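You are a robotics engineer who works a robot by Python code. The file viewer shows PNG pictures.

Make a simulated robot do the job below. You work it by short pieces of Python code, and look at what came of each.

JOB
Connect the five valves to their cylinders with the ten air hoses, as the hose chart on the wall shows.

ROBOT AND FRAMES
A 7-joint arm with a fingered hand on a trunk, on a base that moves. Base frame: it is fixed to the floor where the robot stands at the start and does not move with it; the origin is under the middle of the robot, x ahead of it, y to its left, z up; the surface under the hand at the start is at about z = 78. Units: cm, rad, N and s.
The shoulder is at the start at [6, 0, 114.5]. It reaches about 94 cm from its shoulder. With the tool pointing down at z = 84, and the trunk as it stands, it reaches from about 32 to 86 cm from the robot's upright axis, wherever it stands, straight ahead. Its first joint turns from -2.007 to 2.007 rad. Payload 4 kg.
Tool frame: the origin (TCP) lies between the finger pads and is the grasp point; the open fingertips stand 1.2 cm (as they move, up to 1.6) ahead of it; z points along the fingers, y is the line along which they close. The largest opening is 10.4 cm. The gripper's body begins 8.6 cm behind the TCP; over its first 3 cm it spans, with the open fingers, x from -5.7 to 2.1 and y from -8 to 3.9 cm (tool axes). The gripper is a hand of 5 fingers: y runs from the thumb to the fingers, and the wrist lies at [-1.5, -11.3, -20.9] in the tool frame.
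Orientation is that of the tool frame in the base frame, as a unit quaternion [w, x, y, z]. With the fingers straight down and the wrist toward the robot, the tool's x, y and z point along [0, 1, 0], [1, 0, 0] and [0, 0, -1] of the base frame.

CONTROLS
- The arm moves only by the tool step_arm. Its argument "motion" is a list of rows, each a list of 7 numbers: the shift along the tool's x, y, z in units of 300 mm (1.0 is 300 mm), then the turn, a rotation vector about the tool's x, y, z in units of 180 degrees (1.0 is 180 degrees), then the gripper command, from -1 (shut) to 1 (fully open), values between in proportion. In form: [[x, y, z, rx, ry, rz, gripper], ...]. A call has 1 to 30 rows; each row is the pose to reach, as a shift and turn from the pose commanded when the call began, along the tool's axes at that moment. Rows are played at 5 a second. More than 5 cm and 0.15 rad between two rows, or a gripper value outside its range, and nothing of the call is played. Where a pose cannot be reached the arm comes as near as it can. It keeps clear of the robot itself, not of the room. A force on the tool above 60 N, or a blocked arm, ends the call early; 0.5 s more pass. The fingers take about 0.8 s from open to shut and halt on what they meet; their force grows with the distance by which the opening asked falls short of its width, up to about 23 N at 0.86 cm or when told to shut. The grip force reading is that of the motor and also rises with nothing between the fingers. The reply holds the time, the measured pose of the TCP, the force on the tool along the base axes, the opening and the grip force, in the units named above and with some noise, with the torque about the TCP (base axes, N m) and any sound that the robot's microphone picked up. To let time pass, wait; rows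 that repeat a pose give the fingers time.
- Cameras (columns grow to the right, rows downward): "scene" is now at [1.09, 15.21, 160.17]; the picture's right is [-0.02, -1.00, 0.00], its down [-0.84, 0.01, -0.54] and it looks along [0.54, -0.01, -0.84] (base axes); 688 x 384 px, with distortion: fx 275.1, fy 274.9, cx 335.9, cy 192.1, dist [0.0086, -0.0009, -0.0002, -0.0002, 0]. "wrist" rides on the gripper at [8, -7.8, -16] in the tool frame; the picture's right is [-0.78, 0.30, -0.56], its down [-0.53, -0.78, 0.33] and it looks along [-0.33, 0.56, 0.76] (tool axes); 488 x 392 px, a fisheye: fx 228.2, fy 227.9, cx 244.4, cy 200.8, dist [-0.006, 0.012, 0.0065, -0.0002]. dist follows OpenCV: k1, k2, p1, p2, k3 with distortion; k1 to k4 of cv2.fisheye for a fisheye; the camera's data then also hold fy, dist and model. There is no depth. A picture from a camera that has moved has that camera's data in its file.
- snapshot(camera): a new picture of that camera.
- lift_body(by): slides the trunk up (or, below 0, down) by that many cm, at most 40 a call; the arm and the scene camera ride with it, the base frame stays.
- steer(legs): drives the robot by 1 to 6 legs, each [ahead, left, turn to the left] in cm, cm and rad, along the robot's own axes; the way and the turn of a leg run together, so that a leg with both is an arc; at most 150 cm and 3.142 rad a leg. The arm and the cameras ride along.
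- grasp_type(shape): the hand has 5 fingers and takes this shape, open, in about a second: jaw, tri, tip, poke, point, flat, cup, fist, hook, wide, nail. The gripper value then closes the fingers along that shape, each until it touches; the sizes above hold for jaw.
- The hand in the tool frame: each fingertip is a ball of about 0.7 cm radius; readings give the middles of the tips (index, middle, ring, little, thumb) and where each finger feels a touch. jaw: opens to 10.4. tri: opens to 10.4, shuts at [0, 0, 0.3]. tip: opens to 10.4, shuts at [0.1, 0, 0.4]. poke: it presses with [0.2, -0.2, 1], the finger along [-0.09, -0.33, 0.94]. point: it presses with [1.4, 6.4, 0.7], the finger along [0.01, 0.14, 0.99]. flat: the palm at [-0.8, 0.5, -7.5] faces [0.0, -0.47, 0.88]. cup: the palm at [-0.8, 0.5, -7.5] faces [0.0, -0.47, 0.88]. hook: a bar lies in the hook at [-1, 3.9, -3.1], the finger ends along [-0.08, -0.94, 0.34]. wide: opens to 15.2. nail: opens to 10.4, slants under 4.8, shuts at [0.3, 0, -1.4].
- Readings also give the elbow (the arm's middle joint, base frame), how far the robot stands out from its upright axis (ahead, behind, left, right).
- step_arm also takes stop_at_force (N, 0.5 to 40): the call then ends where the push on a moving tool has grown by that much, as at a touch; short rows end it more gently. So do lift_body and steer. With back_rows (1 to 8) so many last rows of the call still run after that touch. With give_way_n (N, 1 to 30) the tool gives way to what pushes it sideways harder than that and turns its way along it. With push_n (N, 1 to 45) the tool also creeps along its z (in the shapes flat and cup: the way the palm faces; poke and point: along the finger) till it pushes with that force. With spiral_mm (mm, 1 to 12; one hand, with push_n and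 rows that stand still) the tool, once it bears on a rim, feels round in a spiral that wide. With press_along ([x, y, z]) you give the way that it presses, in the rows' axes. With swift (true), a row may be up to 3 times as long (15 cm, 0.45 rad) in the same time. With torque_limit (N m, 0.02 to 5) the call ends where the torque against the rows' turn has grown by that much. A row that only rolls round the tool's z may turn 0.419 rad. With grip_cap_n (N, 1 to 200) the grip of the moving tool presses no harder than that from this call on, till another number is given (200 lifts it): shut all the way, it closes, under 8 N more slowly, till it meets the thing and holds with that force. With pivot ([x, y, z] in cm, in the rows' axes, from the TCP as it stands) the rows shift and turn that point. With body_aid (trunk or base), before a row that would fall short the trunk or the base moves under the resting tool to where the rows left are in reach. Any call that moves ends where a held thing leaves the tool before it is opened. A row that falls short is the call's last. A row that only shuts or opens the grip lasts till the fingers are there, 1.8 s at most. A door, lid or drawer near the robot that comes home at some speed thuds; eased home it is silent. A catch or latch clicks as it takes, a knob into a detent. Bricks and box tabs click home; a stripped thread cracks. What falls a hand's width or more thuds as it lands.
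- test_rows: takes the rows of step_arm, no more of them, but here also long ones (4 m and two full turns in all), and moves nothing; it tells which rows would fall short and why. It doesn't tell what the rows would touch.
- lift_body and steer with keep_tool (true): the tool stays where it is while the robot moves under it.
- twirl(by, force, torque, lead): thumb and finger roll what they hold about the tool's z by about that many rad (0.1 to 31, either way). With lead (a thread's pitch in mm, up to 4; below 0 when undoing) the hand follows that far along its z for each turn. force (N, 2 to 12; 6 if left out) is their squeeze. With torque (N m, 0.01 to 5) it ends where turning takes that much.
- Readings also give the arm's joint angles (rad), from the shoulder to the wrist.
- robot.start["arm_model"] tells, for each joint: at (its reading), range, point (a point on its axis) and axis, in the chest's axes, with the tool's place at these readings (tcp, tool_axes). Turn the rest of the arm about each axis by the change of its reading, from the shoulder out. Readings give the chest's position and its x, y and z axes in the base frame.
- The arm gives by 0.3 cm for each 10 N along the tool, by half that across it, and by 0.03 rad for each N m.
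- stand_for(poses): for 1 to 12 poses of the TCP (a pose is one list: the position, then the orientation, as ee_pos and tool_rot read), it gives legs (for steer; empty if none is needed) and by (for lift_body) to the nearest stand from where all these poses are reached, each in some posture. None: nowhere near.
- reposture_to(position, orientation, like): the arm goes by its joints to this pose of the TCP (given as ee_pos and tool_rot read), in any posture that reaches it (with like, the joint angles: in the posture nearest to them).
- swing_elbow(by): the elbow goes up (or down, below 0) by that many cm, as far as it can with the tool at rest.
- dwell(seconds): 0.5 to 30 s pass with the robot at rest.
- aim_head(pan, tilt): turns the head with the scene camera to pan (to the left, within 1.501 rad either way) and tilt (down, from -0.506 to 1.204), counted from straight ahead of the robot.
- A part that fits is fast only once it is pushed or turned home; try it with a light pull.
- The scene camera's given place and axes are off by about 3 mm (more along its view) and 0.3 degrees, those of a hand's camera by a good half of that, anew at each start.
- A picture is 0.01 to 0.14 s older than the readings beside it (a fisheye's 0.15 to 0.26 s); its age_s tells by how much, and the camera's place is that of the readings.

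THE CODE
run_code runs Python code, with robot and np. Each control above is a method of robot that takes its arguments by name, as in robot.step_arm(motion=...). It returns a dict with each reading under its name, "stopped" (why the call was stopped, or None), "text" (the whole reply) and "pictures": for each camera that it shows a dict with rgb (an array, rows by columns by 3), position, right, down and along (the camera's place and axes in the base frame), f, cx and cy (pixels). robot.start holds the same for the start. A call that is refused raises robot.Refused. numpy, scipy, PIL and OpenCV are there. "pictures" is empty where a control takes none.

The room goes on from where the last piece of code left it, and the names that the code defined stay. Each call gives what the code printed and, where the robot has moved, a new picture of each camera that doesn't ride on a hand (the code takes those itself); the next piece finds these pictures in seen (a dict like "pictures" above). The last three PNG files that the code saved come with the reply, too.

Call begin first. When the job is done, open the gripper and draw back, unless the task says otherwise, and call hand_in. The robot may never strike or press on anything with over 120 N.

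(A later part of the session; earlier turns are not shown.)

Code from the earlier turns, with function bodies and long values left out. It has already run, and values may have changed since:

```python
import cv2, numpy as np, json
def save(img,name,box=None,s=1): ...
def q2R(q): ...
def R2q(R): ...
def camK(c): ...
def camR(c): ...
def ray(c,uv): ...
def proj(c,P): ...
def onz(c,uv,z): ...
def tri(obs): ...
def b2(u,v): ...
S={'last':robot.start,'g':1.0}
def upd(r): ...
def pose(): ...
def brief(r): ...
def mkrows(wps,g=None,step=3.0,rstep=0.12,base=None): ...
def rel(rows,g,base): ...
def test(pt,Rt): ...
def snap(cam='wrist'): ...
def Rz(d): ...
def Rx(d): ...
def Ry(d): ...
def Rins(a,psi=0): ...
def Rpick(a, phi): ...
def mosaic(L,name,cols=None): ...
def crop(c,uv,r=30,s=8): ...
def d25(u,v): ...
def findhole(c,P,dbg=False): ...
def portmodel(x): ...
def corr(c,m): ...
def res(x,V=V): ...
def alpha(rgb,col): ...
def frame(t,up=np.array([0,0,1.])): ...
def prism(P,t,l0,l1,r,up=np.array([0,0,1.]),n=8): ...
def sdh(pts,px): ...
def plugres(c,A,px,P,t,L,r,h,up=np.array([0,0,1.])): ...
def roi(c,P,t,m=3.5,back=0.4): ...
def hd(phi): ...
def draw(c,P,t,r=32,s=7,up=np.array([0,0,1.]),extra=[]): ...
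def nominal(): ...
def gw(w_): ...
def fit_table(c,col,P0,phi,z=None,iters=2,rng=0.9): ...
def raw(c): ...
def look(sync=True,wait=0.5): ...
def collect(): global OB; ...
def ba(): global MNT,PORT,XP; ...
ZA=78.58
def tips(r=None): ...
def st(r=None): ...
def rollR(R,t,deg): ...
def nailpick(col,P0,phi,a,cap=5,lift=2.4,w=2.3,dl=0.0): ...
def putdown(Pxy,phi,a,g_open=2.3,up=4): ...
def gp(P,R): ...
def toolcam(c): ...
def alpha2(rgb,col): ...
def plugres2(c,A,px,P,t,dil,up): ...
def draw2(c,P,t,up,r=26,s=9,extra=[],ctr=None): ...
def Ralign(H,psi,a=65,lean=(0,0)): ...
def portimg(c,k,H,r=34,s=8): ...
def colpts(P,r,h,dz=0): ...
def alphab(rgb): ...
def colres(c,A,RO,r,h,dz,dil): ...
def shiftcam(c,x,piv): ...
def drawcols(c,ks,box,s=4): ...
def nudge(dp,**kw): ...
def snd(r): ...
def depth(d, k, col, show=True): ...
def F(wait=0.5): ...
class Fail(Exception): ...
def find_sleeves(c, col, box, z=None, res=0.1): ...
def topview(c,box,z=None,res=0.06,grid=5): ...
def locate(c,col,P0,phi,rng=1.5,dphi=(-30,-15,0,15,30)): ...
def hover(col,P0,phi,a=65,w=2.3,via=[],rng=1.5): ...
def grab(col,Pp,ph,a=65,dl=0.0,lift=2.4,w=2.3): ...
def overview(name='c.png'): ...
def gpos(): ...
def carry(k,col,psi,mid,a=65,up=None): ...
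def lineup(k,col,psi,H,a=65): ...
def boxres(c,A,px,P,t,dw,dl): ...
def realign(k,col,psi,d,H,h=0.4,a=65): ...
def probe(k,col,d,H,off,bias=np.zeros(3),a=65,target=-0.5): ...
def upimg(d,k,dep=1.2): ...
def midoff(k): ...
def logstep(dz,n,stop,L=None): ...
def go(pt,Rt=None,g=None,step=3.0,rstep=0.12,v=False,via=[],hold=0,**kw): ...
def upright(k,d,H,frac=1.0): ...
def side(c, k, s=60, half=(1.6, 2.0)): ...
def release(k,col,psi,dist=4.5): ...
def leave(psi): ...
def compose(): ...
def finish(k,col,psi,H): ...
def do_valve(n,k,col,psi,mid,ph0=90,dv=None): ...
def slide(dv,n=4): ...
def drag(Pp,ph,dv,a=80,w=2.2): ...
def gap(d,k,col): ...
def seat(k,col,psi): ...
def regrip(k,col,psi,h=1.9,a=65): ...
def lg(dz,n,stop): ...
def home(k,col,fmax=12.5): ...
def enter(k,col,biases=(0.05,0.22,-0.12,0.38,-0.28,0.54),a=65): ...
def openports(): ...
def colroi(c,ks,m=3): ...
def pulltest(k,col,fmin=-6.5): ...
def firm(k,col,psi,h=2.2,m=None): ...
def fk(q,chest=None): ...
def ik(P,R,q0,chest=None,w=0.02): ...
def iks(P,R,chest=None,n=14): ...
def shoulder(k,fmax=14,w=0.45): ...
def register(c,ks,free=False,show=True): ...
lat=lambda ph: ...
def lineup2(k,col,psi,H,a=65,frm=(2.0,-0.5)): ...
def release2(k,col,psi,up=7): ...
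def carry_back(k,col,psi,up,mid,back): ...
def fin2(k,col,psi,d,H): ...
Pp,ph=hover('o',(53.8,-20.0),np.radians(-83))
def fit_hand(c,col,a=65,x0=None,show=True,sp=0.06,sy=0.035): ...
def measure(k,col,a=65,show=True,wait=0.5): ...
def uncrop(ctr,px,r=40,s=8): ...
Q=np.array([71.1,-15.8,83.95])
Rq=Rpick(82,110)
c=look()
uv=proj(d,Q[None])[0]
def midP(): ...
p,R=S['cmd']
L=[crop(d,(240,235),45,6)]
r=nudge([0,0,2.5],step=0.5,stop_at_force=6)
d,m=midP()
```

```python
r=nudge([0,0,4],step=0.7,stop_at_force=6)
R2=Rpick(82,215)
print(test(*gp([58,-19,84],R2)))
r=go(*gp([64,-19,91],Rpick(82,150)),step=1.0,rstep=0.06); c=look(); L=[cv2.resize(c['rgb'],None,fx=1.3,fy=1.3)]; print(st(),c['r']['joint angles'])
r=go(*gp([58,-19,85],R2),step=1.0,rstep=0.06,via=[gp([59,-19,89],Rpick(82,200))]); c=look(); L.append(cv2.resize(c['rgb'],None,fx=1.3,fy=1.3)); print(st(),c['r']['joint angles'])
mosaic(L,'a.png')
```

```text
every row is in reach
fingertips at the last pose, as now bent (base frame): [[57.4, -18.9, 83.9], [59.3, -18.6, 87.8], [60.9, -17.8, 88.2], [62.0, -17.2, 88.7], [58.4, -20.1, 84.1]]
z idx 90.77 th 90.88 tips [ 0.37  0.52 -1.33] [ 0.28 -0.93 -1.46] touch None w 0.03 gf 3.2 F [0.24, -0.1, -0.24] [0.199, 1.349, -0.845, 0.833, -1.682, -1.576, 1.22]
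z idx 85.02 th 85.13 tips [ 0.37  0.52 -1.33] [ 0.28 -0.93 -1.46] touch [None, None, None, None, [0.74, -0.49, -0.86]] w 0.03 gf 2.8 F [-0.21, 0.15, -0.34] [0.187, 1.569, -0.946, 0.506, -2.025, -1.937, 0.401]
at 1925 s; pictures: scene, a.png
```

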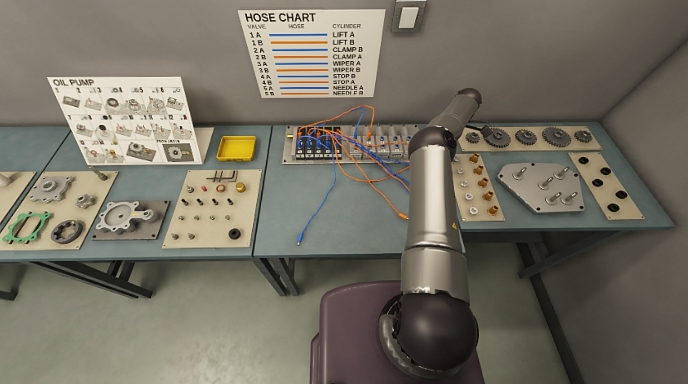

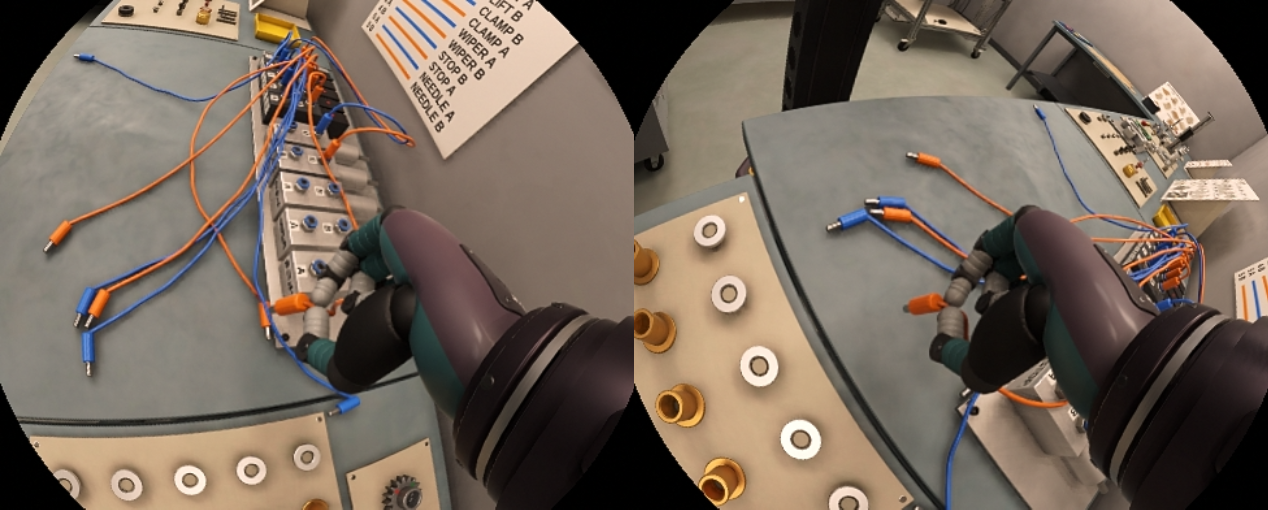

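```python
u=hd(np.radians(215))
r=go(*gp(np.array([58,-19,81.5])+u*1.0,R2),step=0.6,stop_at_force=3)
r=go(*gp(np.array([58,-19,79.1])-u*0.5,R2),step=0.3,stop_at_force=3); print(gpos(),st())
c=look(); L=[crop(c,(240,235),50,5)]
p,R=S['cmd']; r=go(p,R,g=gw(1.6),hold=4)
r=nudge([0,0,6],step=1.0); c=look(); L.append(crop(c,(240,235),50,5)); mosaic(L,'a.png'); save(c['rgb'],'b.png',s=2)
save(topview(c,(40,72,-30,2),z=78.6,res=0.04),'c.png')
```

```text
[ 57.37 -19.41  81.03] z idx 81.03 th 81.20 tips [ 0.56  0.46 -1.35] [ 0.32 -0.92 -1.55] touch [[0.94, 0.2, -1.43], None, None, None, [0.94, -0.64, -1.73]] w 0.03 gf 4.9 F [1.4, 0.2, 3.6]
at 1934 s; pictures: scene, a.png, b.png, c.png
```

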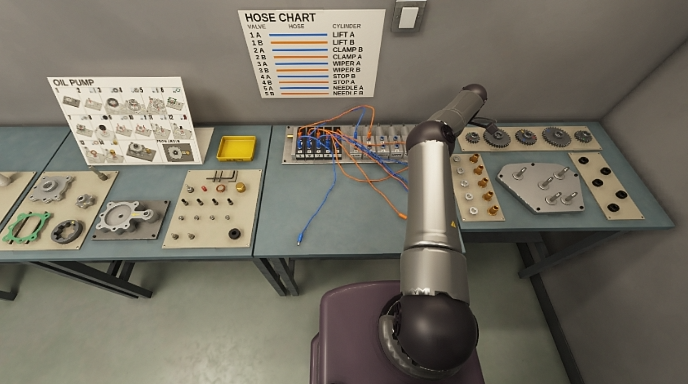

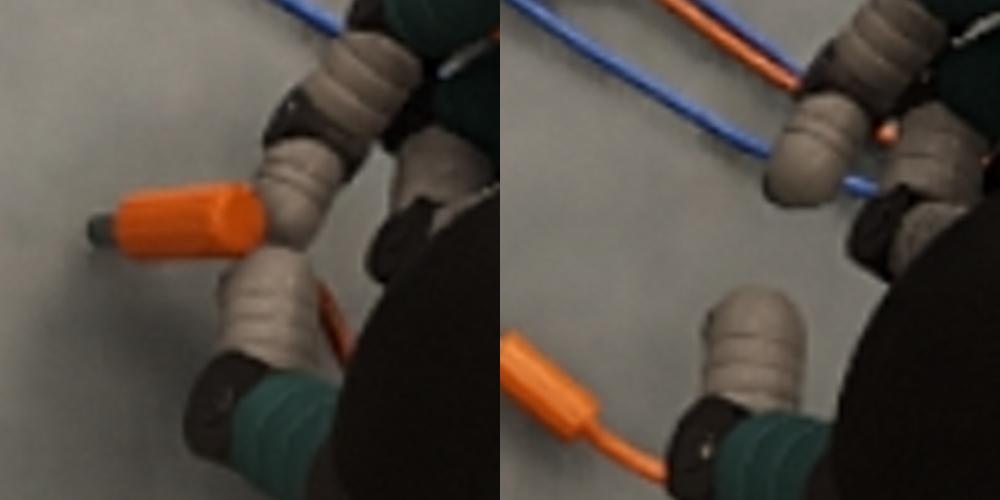

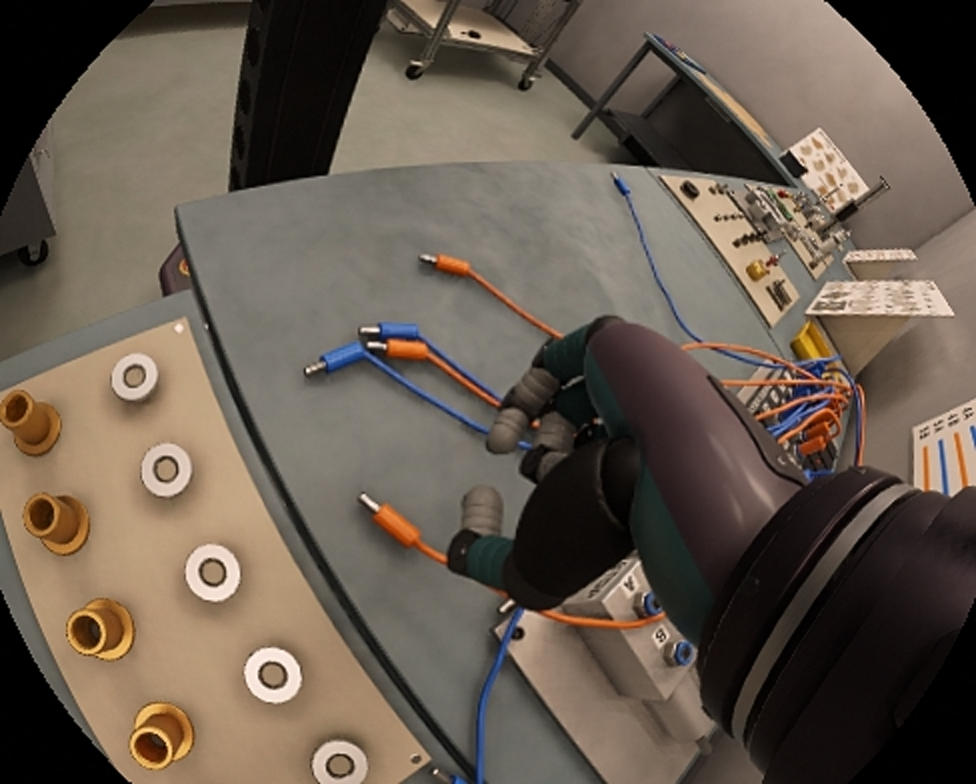

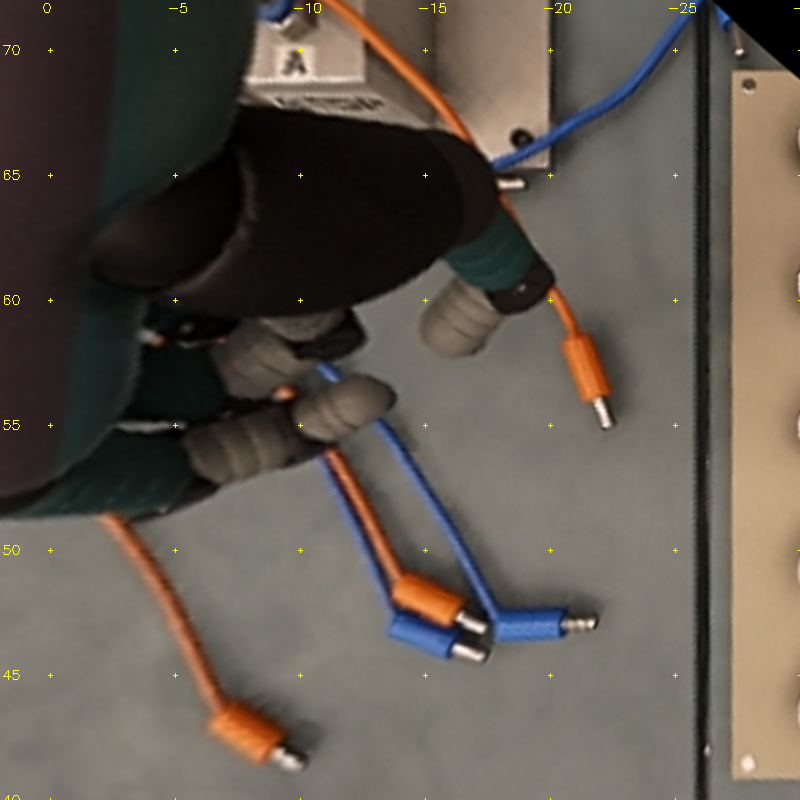

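```python
Pp,ph=hover('o',(57.3,-21.5),np.radians(-162))
H=grab('o',Pp,ph); print(S['last']['joint angles'])
```

```text
OFF 4.42 0.279 ['out of reach, approached as far as the arm can: row 2 (row 2: joint 6 at its end (1 is at the shoulder); short by 0.6 cm and 0.07 rad)']
t=1937 pos=[ 58.6  -19.76  85.56] F=[-0.3  0.7 -0.9] w=2.24 gf=0.1 STOP:off
Traceback (most recent call last):
  File "code108", line 1, in <module>
    Pp,ph=hover('o',(57.3,-21.5),np.radians(-162))
          ~~~~~^^^^^^^^^^^^^^^^^^^^^^^^^^^^^^^^^^^
  File "code31", line 35, in hover
    if r['stopped']: raise Fail('hover')
                     ^^^^^^^^^^^^^^^^^^^
Fail: hover
at 1937 s; pictures: scene
```

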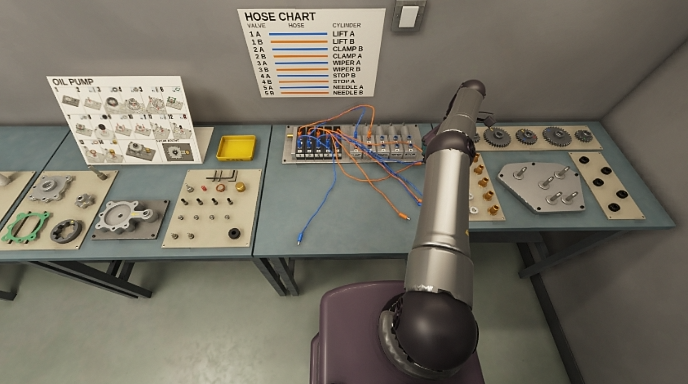

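```python
print(S['last']['joint angles'],S['last']['trunk travel left (down, up)'],S['last']['chest position'])
print([ (j['range']) for j in robot.start['arm_model']['joints']] if 'joints' in robot.start['arm_model'] else robot.start['arm_model'])
Rp=Rpick(65,-162)
print(test(*gp([57.3,-21.5,78.6],Rp)))
```

```text
[0.3, 1.583, -0.738, 0.286, -2.199, -2.009, 0.663] [-72.1, 26.9] [0.31, 0.0, 113.82]
{'at': [1.10357, 0.22235, 0.94894, 2.0375, -0.13509, 0.33999, -0.11327], 'range': [[-1.95477, 1.95477], [-0.31416, 2.70526], [-2.56563, 2.56563], [0.03491, 2.6529], [-2.86234, 2.86234], [-2.00713, 2.00713], [-3.00197, 3.00197]], 'point': [[5.91, -0.03, -9.98], [5.9, -0.03, 0.02], [6.93, -2.1, 10.26], [9.34, -6.93, 34.16], [18.67, -7.35, 27.96], [38.48, -8.24, 14.81], [42.7, -8.24, 9.22]], 'axis': [[0.0009, 0.0003, -1.0], [0.8928, 0.4504, 0.0009], [0.0984, -0.1972, 0.9754], [0.163, 0.9701, 0.1796], [0.8324, -0.0375, -0.5528], [0.0901, 0.9936, 0.0684], [0.6025, 0.0003, -0.7981]], 'slides': [False, False, False, False, False, False, False], 'tcp': [49.84, -6.73, -6.1], 'tool_axes': [[0.0, 1.0, 0.0003], [1.0, 0.0, 0.0009], [0.0009, 0.0003, -1.0]]}
would fall short: row 1 (row 1: joint 6 at its end (1 is at the shoulder); short by 7.2 cm and 0.227 rad; no clear posture reaches the last pose from here; it does with the base 10.0 cm ahead and 0.0 to the left; it does with the tool turned by [0.157, -0.506, 0.0] rad about the base axes; with body_aid the robot looks for a place from which the rows are in reach)
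fingertips at the last pose, as now bent (base frame): [[56.6, -19.7, 78.7], [59.6, -21.0, 81.1], [61.4, -20.8, 81.2], [62.8, -20.5, 81.3], [57.8, -23.2, 78.7]]
at 1937 s; pictures: scene
```

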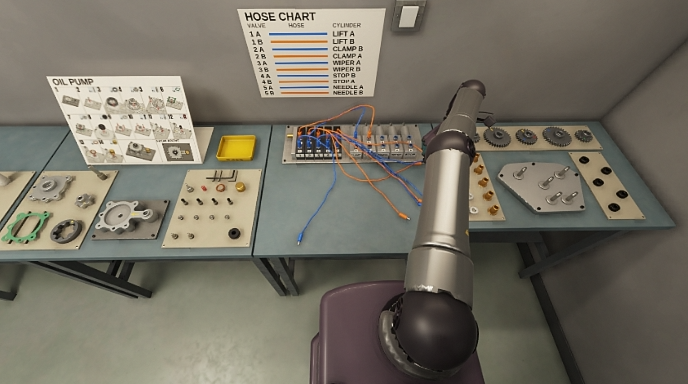

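```python
q0=np.array([0.2,1.4,-0.8,0.8,-2.0,-1.7,0.3])
def reach(P,R,q=q0):
    q,e,el,mg=ik(*gp(P,R),q); return e,mg,q
for P in [(57.3,-21.5),(53,-20),(50,-20)]:
  for a in (65,88):
    s=''
    for phi in (100,130,160,180,198,220,240,260,280):
        e,mg,q=reach([P[0],P[1],78.6],Rpick(a,phi)); s+=f" {phi}:{'X' if e>0.15 else round(mg,2)}"
    print(P,a,s)
```

```text
(57.3, -21.5) 65  100:0.89 130:0.6 160:0.25 180:X 198:X 220:X 240:X 260:0.19 280:0.42
(57.3, -21.5) 88  100:1.12 130:0.91 160:0.64 180:0.47 198:0.32 220:0.18 240:0.13 260:0.17 280:0.29
(53, -20) 65  100:0.92 130:0.65 160:0.38 180:0.22 198:0.11 220:0.09 240:0.18 260:0.32 280:0.5
(53, -20) 88  100:0.95 130:0.93 160:0.69 180:0.54 198:0.42 220:0.31 240:0.28 260:0.3 280:0.39
(50, -20) 65  100:0.94 130:0.67 160:0.42 180:0.29 198:0.21 220:0.19 240:0.26 260:0.38 280:0.55
(50, -20) 88  100:0.87 130:0.96 160:0.71 180:0.56 198:0.46 220:0.37 240:0.34 260:0.36 280:0.44
at 1937 s; pictures: none, as the robot has not moved
```

```python
r=go(*gp([57,-21,86],Rpick(88,195)),step=1.5,rstep=0.08); print(r['stopped'])
c=look(); Pp,ph,e,sc=locate(c,'o',np.array([57.3,-21.5,ZA]),np.radians(-162),1.5); print(Pp,np.degrees(ph),e,sc)
r=go(*gp(Pp-1.5*hd(ph)+[0,0,4.5],Rpick(88,np.degrees(ph))),g=gw(2.3),step=1.5,rstep=0.08)
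c=look(); Pp,ph,e,sc=locate(c,'o',Pp,ph,1.0); print(Pp,np.degrees(ph),e,sc); S['img']=[draw(c,Pp,hd(ph),r=36,s=5)]
if e<0.17:
    H=grab('o',Pp,ph,a=88,lift=1.6)
    putdown((52.5,-20.3),np.radians(172),88)
    c=look(); save(topview(c,(40,72,-30,2),z=78.6,res=0.04),'c.png')
```

```text
None
[ 57.59 -21.95  78.58] -158.0325807854024 0.09555064985764969 0.9871117985591037
[ 57.44 -21.86  78.58] -155.15066505855972 0.14985496776788243 0.9939363341331482
G at [ 57.48 -21.77  78.78] [[0.63, 1.49, -0.69], None, None, None, None]
z idx 80.29 th 80.52 tips [ 0.42  0.91 -1.41] [ 0.24 -1.16 -1.64] touch [[0.27, 0.43, -1.3], None, None, None, [0.3, -0.68, -1.44]] w 0.59 gf 9.6 F [0.09, -0.22, 0.17]
hand: along -0.15 out 0.21 y -0.10 pitch 0.5 yaw -0.5 dil 0.29 2.00 e 0.141 tip [ 2.72 -0.25 -1.21]
at 1958 s; pictures: scene, a.png, c.png
```

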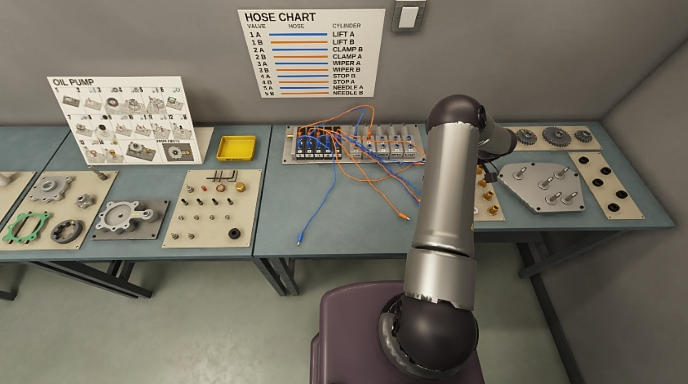

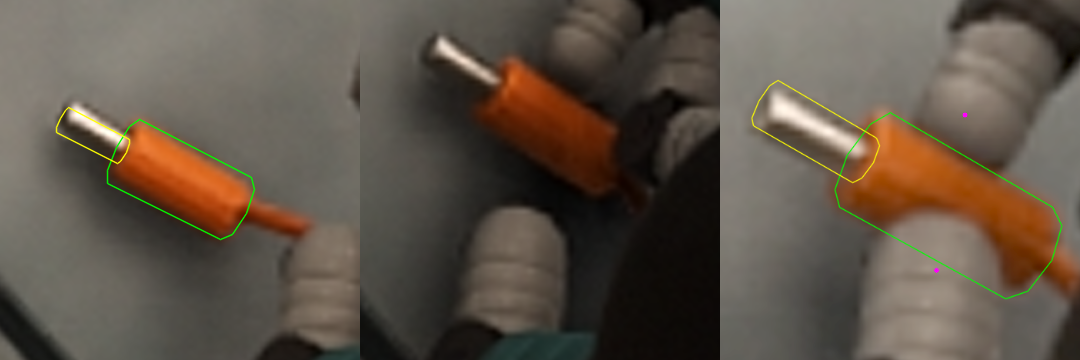

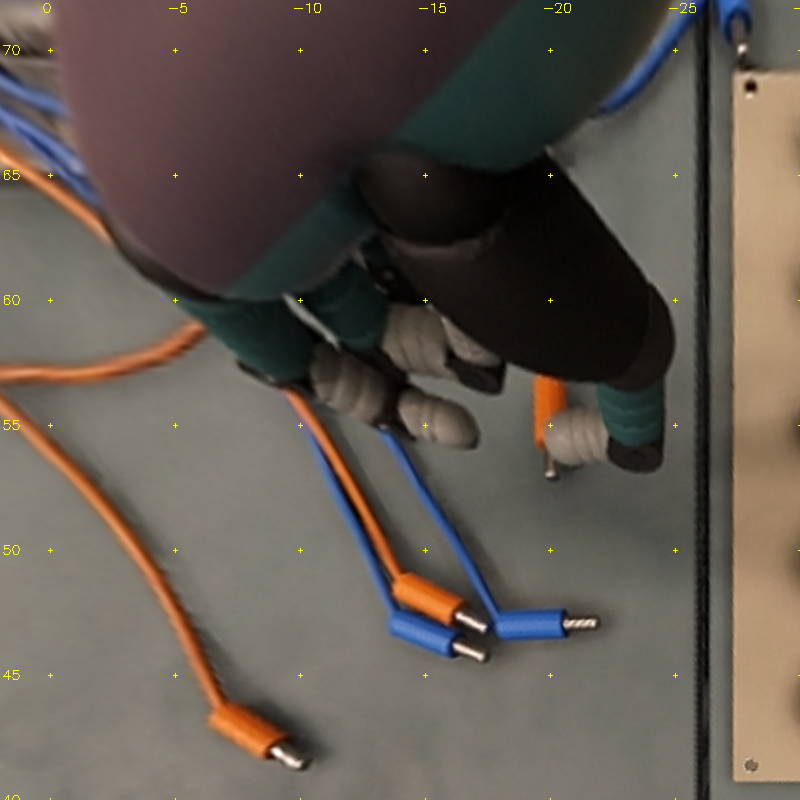

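```python
r=go(*gp([57.5,-19.8,83.5],Rpick(80,180)),g=gw(2.3),step=1.5,rstep=0.08)
c=look(); Pp,ph,e,sc=locate(c,'o',np.array([55.6,-20,ZA]),np.radians(180),1.5); print(Pp,np.degrees(ph),e,sc); S['img']=[draw(c,Pp,hd(ph),r=36,s=5)]
mosaic(S['img'],'a.png'); save(c['rgb'],'b.png',s=2)
for dz in (0,3.5): print(reach(Pp+[0,0,dz],Rpick(65,np.degrees(ph))), test(*gp(Pp+[0,0,dz],Rpick(65,np.degrees(ph))))[:200])
overview('c.png');
```

```text
[ 55.29 -20.01  78.58] 177.44446902167073 0.1804840180746538 0.9832031517167233
(0.007160351625977472, 0.15995860018796493, array([ 0.39,  1.7 , -0.62,  0.34, -2.11, -1.85,  1.13])) every row is in reach
fingertips at the last pose, as now bent (base frame): [[55.4, -17.9, 78.5], [57.7, -20.3, 81.1], [59.5, -20.7, 81.1], [60.8, -20.9, 81.3], [55.3, -21.7, 78.6]]
(0.004024070972390024, 0.1599305762518246, array([ 0.37,  1.6 , -0.55,  0.46, -2.2 , -1.85,  1.11])) every row is in reach
fingertips at the last pose, as now bent (base frame): [[55.4, -17.9, 82.0], [57.7, -20.3, 84.6], [59.5, -20.7, 84.6], [60.8, -21.0, 84.8], [55.3, -21.7, 82.1]]
at 1960 s; pictures: scene, a.png, b.png, c.png
```

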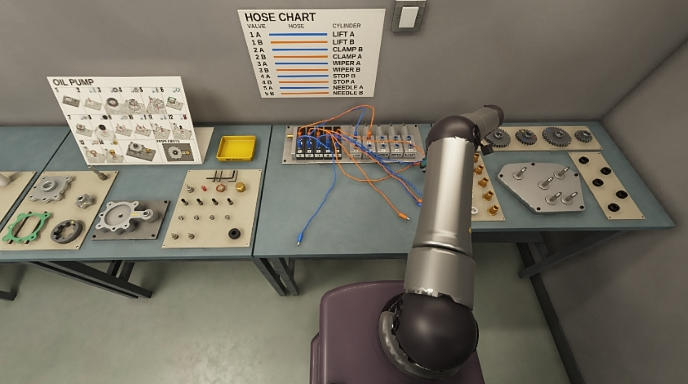

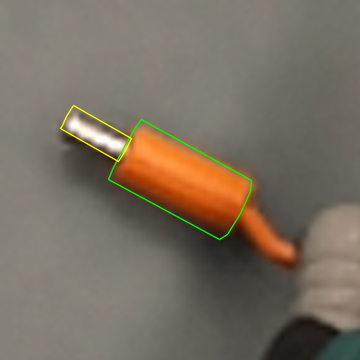

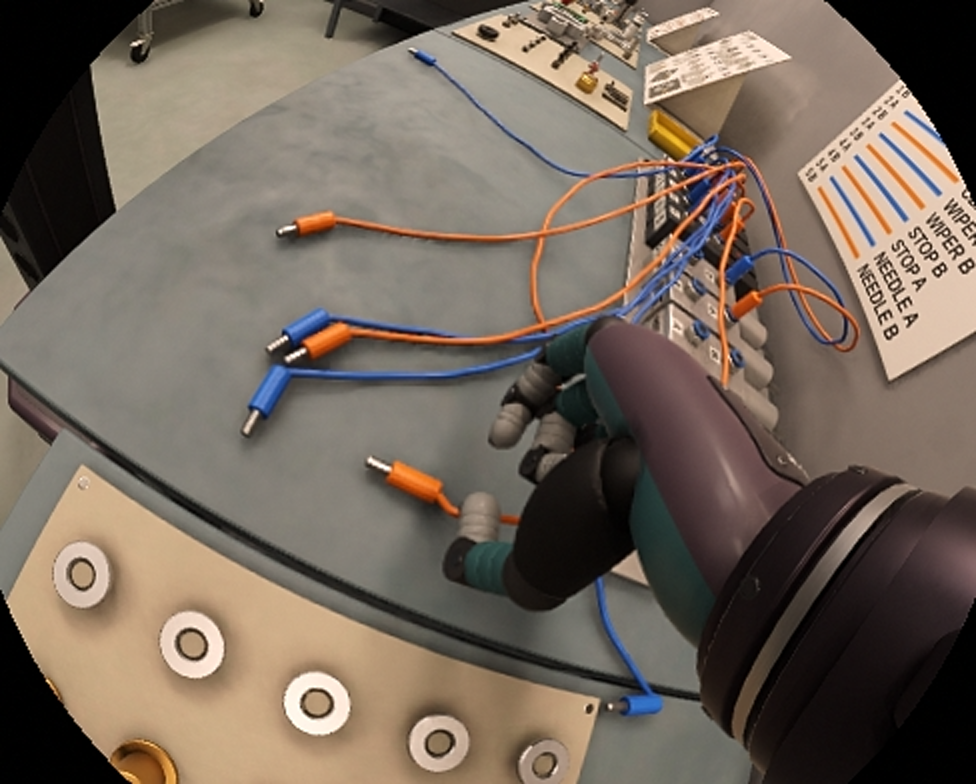

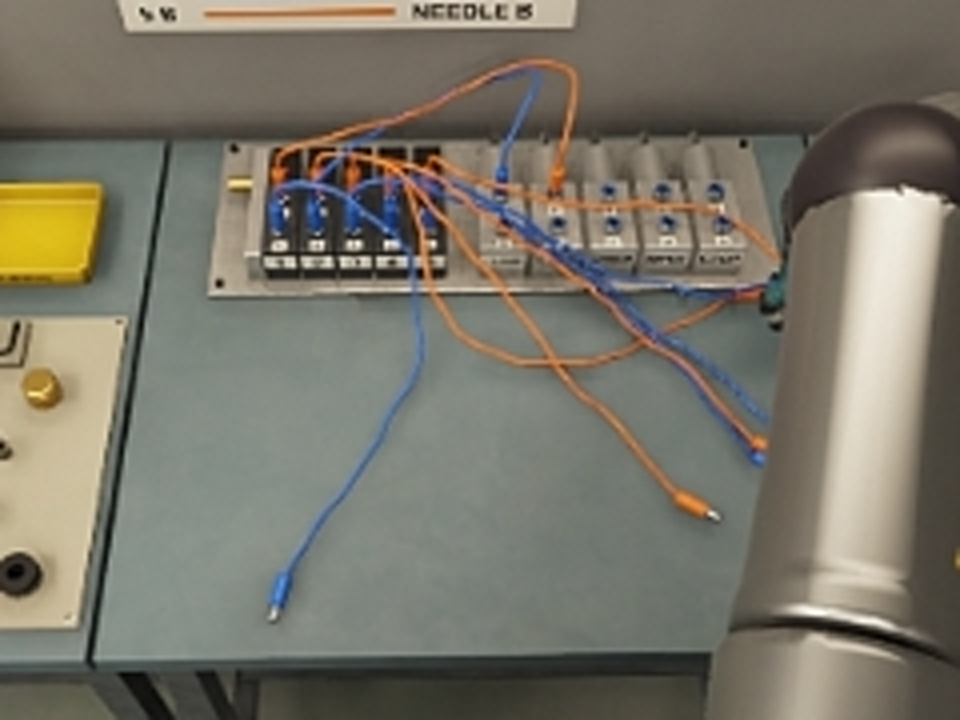

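```python
H=grab('o',Pp,ph); print(S['last']['joint angles'])
```

```text
G at [ 55.43 -19.95  78.85] [None, None, None, None, [-0.24, -2.23, -0.68]]
z idx 80.99 th 81.15 tips [ 0.41  0.9  -1.26] [ 0.27 -1.31 -1.51] touch [[0.33, 0.46, -1.17], None, None, None, [0.16, -0.71, -1.31]] w 0.5 gf 4.3 F [-0.05, -0.17, -0.24]
hand: along -0.24 out 0.20 y -0.03 pitch 4.7 yaw -3.5 dil -0.03 2.36 e 0.149 tip [ 2.25 -0.39 -0.04]
[0.347, 1.632, -0.703, 0.45, -2.047, -1.864, 1.086]
at 1970 s; pictures: scene, a.png
```

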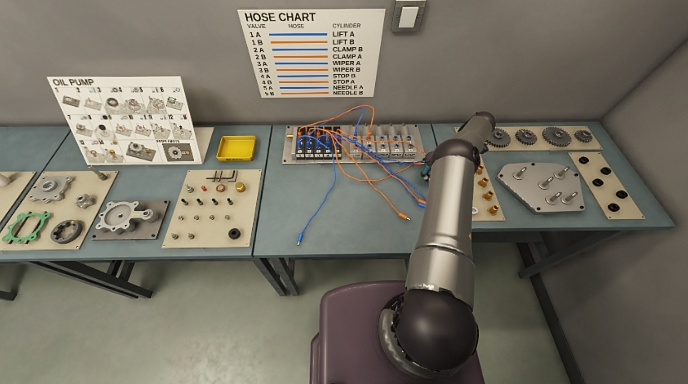

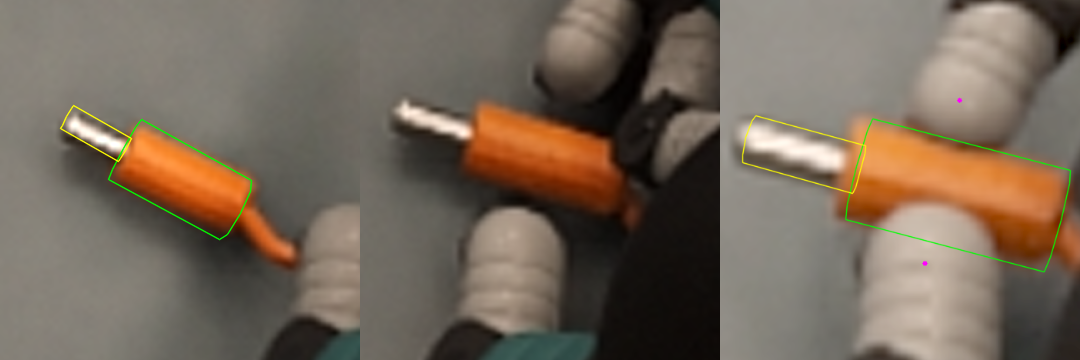

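```python
def path(pts,step=1.5,rstep=0.08,fmax=8):
    for P,R in pts:
        r=go(*gp(P,R),step=step,rstep=rstep)
        if r['stopped']: raise Fail('path '+str(P))
        print(np.round(P,1),'w',r['width'],'F',r['wrist_force'],r.get('touch'),snd(r))
        if np.linalg.norm(r['wrist_force'])>fmax: raise Fail('force')
        if r['width']<0.2: raise Fail('lost')
R0_=S['cmd'][1]
path([((58,-20,87),R0_),((63,-22,95),Rins(30,0)),((68,-25,100),Rins(65,0))])
c=look(); H=fit_hand(c,'o'); save(c['rgb'],'b.png',s=2); overview('c.png'); save(H['img'],'a.png')
```

```text
[ 58 -20  87] w 0.5 F [-0.2, 0.1, -0.1] [[0.31, 0.41, -1.18], None, None, None, [0.17, -0.79, -1.33]] []
[ 63 -22  95] w 0.5 F [0.2, -0.3, -0.6] [[0.28, 0.37, -1.19], None, None, None, [0.16, -0.84, -1.3]] []
[ 68 -25 100] w 0.5 F [-0.5, 0.3, -1.1] [[0.23, 0.39, -1.21], None, None, None, [0.14, -0.84, -1.29]] []
hand: along -0.27 out 0.20 y -0.04 pitch 6.5 yaw -4.8 dil -0.02 2.31 e 0.218 tip [ 2.18 -0.45  0.01]
at 1977 s; pictures: scene, b.png, c.png, a.png
```

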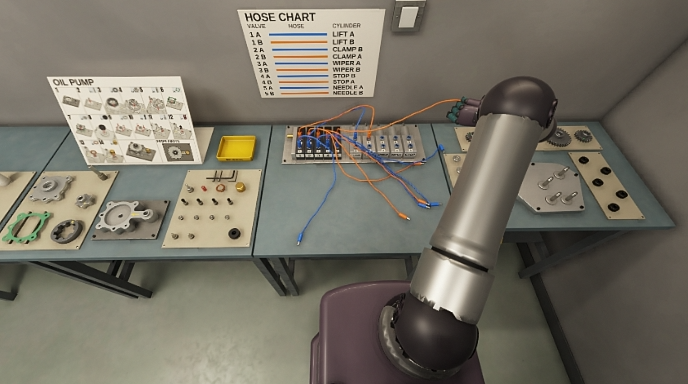

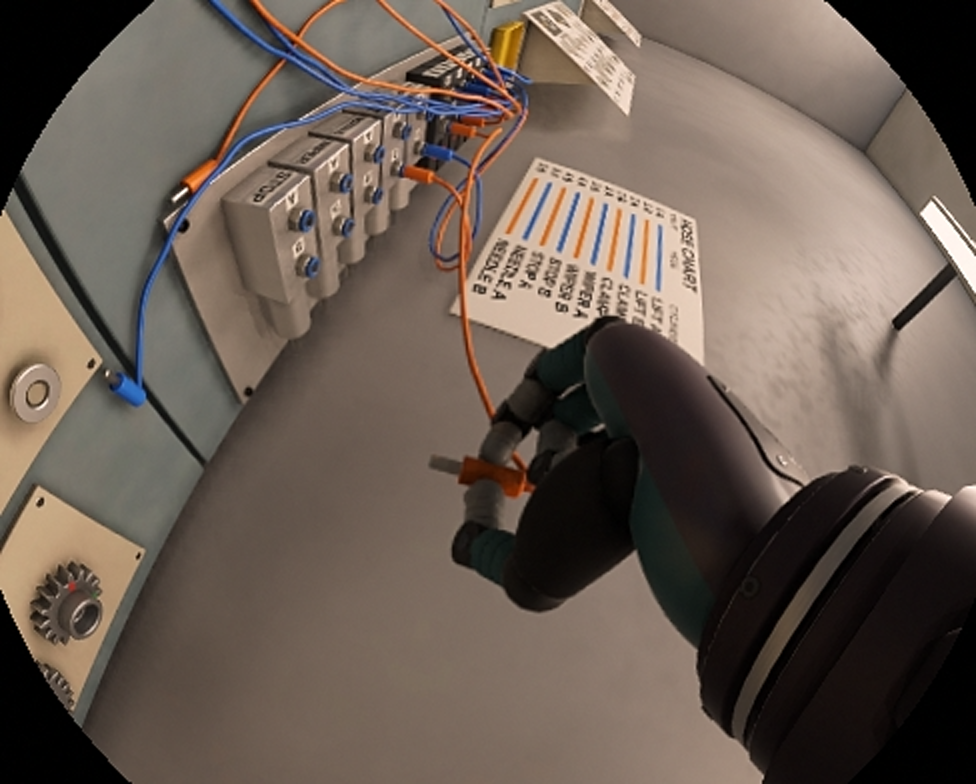

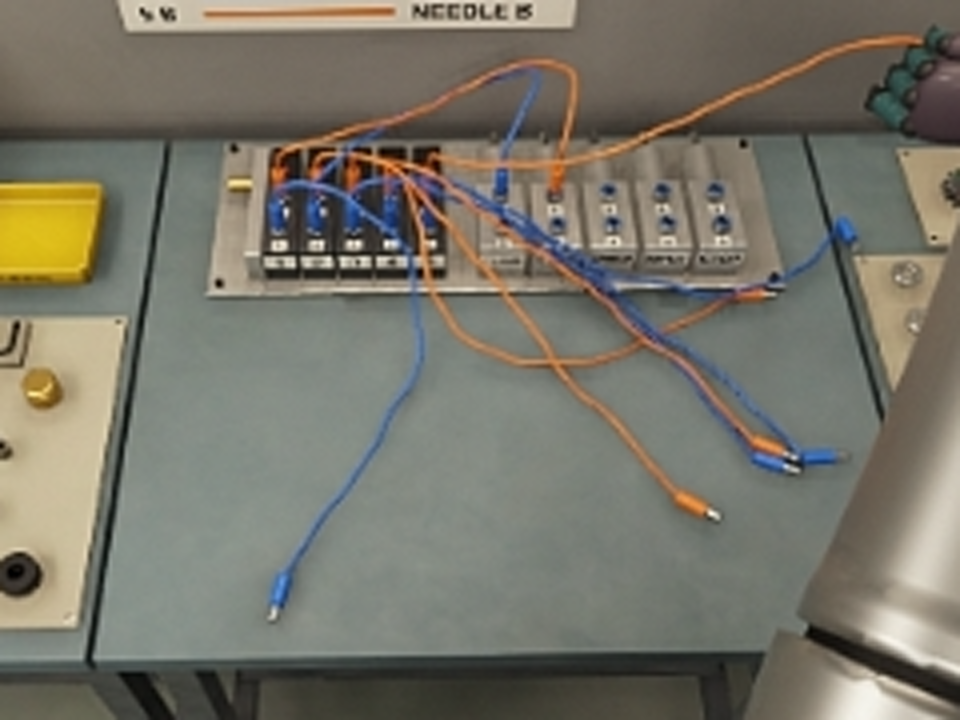

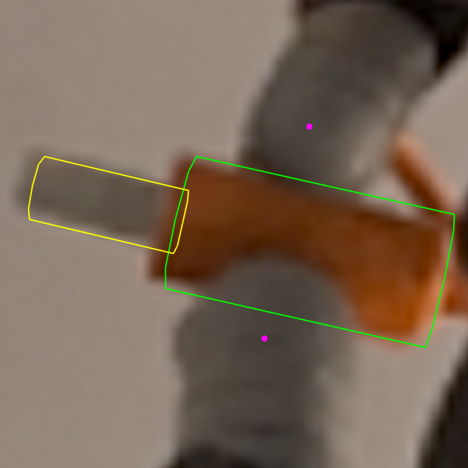

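```python
path([((79,-22,99),Rins(65,0)),((80,-18,90),Rins(65,10))]); A=snap('scene')['rgb'][70:200,270:490]
path([((75.5,-11,90),Rins(65,20))]); B=snap('scene')['rgb'][70:200,270:490]
mosaic([cv2.resize(x,None,fx=3,fy=3,interpolation=cv2.INTER_CUBIC) for x in(A,B)],'c.png')
c=look(); H=fit_hand(c,'o'); save(c['rgb'],'b.png',s=2); save(H['img'],'a.png')
```

```text
[ 79 -22  99] w 0.5 F [-0.6, -0.2, 0.7] [[0.3, 0.4, -1.17], None, None, None, [0.16, -0.81, -1.26]] []
[ 80 -18  90] w 0.5 F [-0.1, 0.4, -0.3] [[0.34, 0.36, -1.14], None, None, None, [0.15, -0.81, -1.23]] []
[ 75.5 -11.   90. ] w 0.5 F [0.6, 0.7, 0.3] [[0.33, 0.35, -1.18], None, None, None, [0.18, -0.78, -1.29]] []
hand: along -0.23 out 0.21 y -0.07 pitch 2.9 yaw -2.2 dil -0.29 1.98 e 0.129 tip [ 2.29 -0.38 -0.1 ]
at 1983 s; pictures: scene, c.png, b.png, a.png
```

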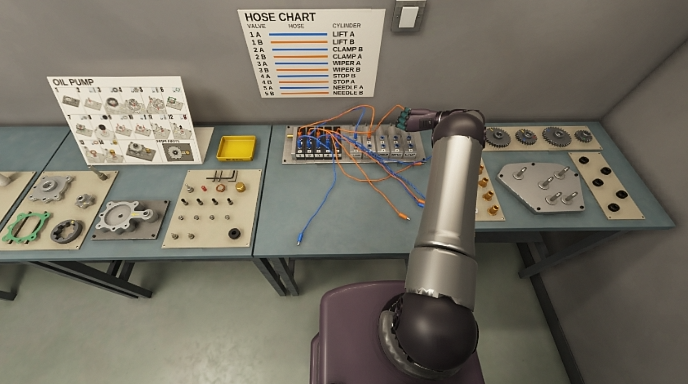

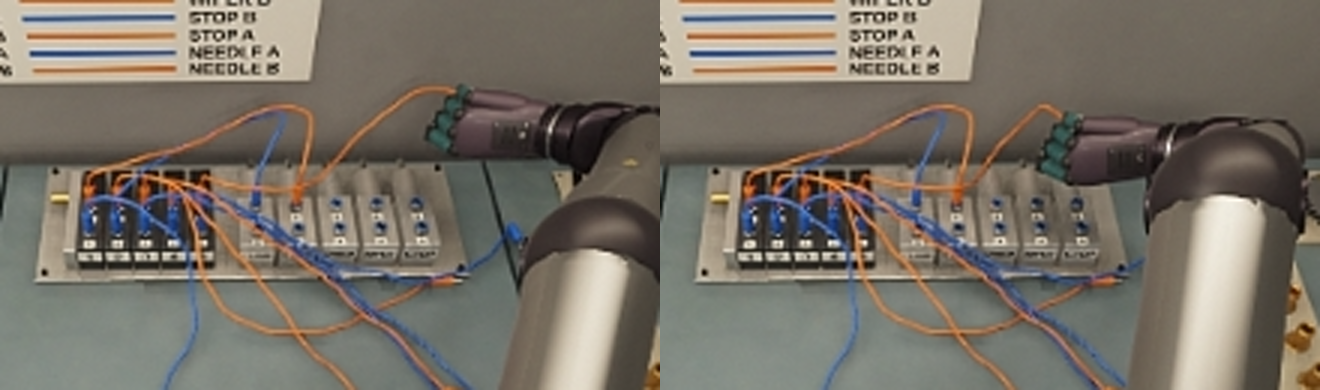

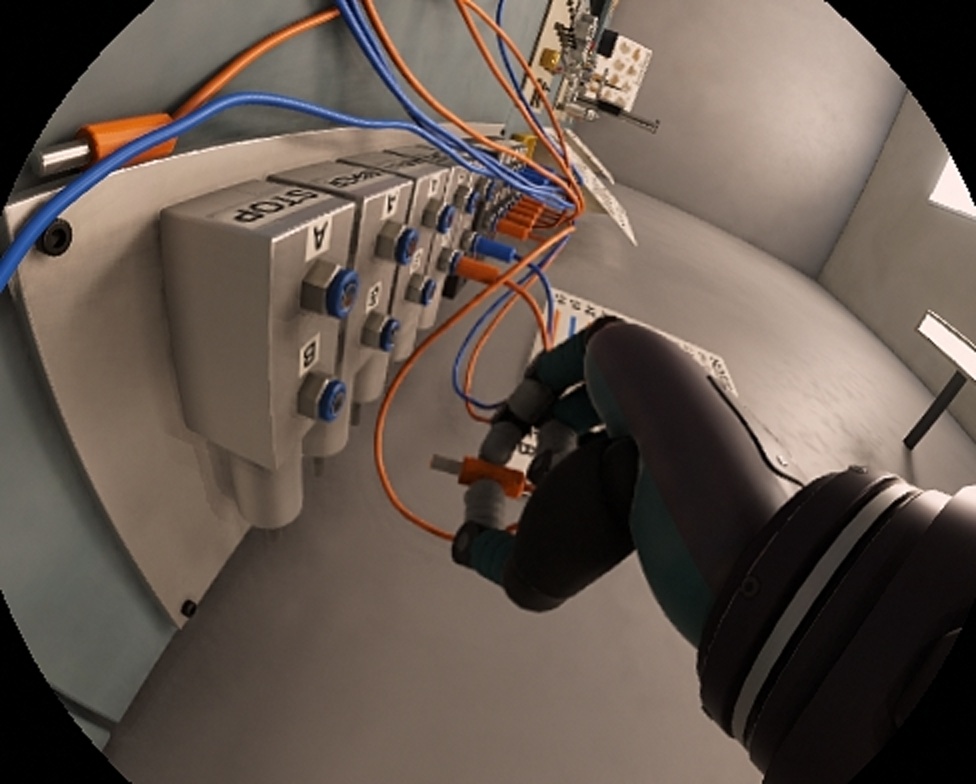

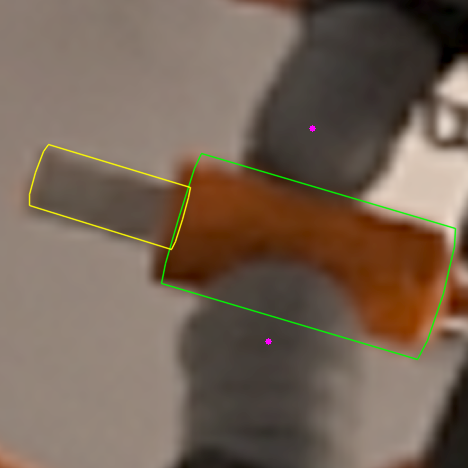

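```python
d,H,off=lineup2('NEEDLEB','o',25,H,frm=(-0.5,-2)); overview('c.png');
```

```text
hand: along -0.28 out 0.21 y -0.06 pitch 3.5 yaw -2.6 dil -0.28 1.94 e 0.127 tip [ 2.24 -0.38 -0.1 ]
reg [0.08 0.19 0.07] [-0.8  1.2  6.4] [-0.77  0.69  0.34 -0.  ] 8 e 0.173
tip-port [0.06 0.01 0.4 ] axis [ 0.02 -0.01 -1.  ] F [-0.07, 0.04, 0.01]
at 1989 s; pictures: scene, a.png, b.png, c.png
```

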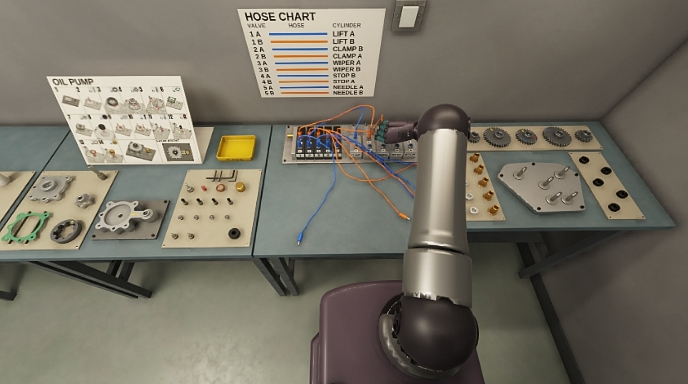

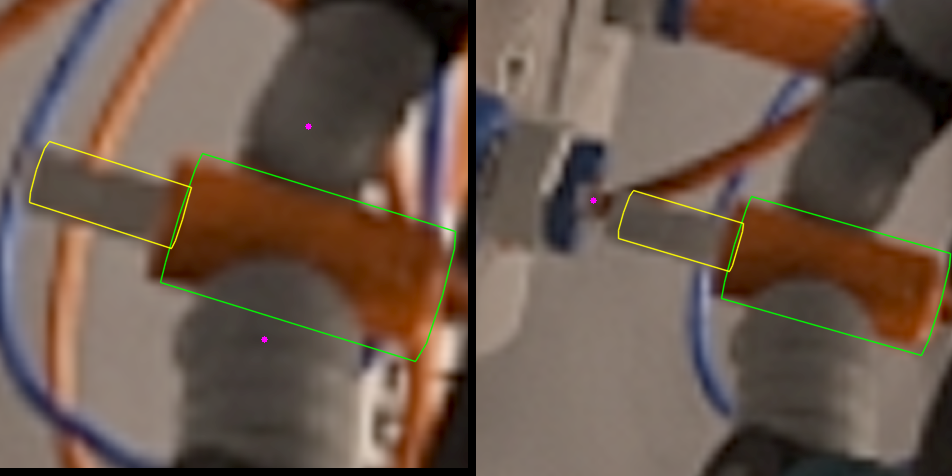

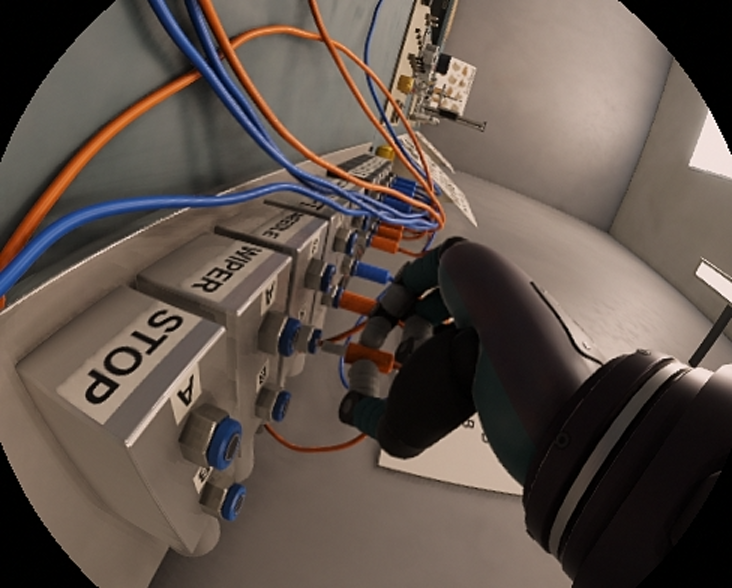

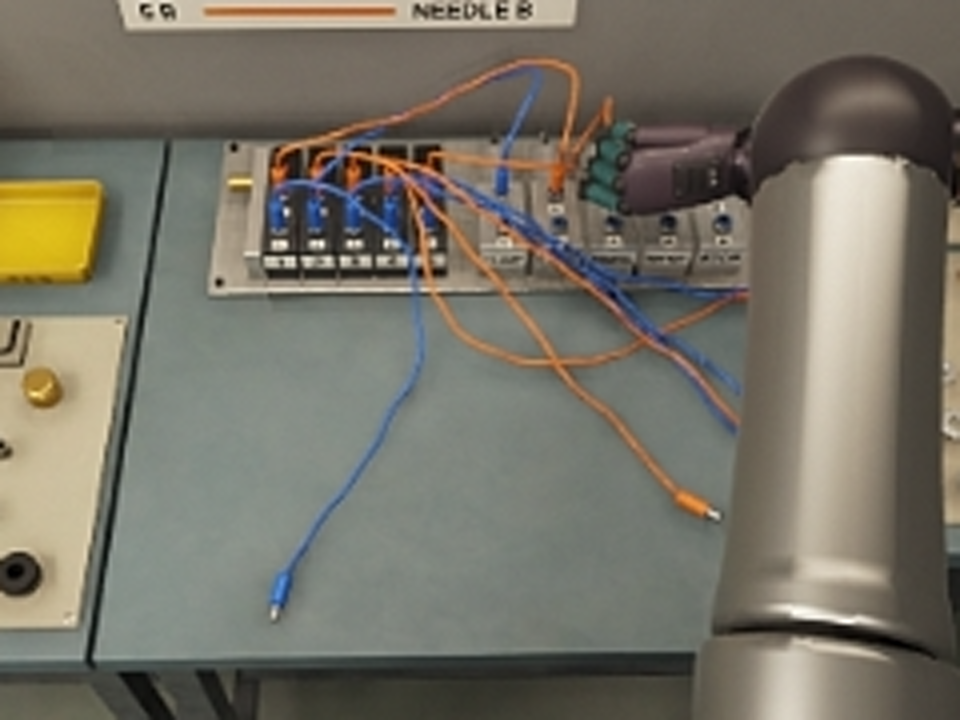

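```python
fin2('NEEDLEB','o',25,d,H); overview('c.png');
```

```text
hand: along -0.26 out 0.20 y -0.06 pitch 3.3 yaw -2.5 dil -0.31 1.81 e 0.128 tip [ 2.26 -0.38 -0.1 ]
reg [ 0.16  0.23 -0.  ] [-1.6  2.7  5.3] [-0.89  0.69  0.34 -0.  ] 10 e 0.185
tip-port [-0.    0.03  0.39] axis [ 0.  0. -1.] F [-0.19, -0.01, -0.17]
bias 0.05 0.06/0.2 0.03/1.5 0.07/2.6 off [0.03 0.01 0.07] F [-0.16  0.71  2.6 ] along -0.30 y -0.04 pitch 2.7 yaw -2.1 e 0.15 w 0.5
bias 0.22 > 0.12/-0.0 0.09/-0.3 > 0.10/0.1 0.01/0.0 -0.07/0.0 -0.22/0.8 -0.30/2.8 -0.37/4.0 -0.52/3.7 off [-0.01  0.12 -0.52] F [0.28 2.72 3.73] along -0.25 y -0.03 pitch 2.8 yaw -2.0 e 0.14 w 0.46
open: gap 0.44 mid [-0.19  0.1   1.75]
push 4.4 7.0 8.6 10.3 8.6 10.3* 13.9* 17.6* [-2.18  0.12 17.59] mid [-0.07  0.05  1.28] gap 0.02 ['heard: snap']
pull 10.3 6.5 4.6 3.4/0.02 2.7/0.02 1.2/0.02 0.2/0.02 -1.2/0.02 -2.7/0.02 -3.5/0.02 -2.6/0.17 mid [-0.03 -0.08  1.86] []
home 3.0 7.9 7.8 9.2 9.8 10.7 13.4 16.6 gap 0.02 mid [-0.08  0.04  1.35]
final gap 0.02
at 2062 s; pictures: scene, a.png, c.png
```

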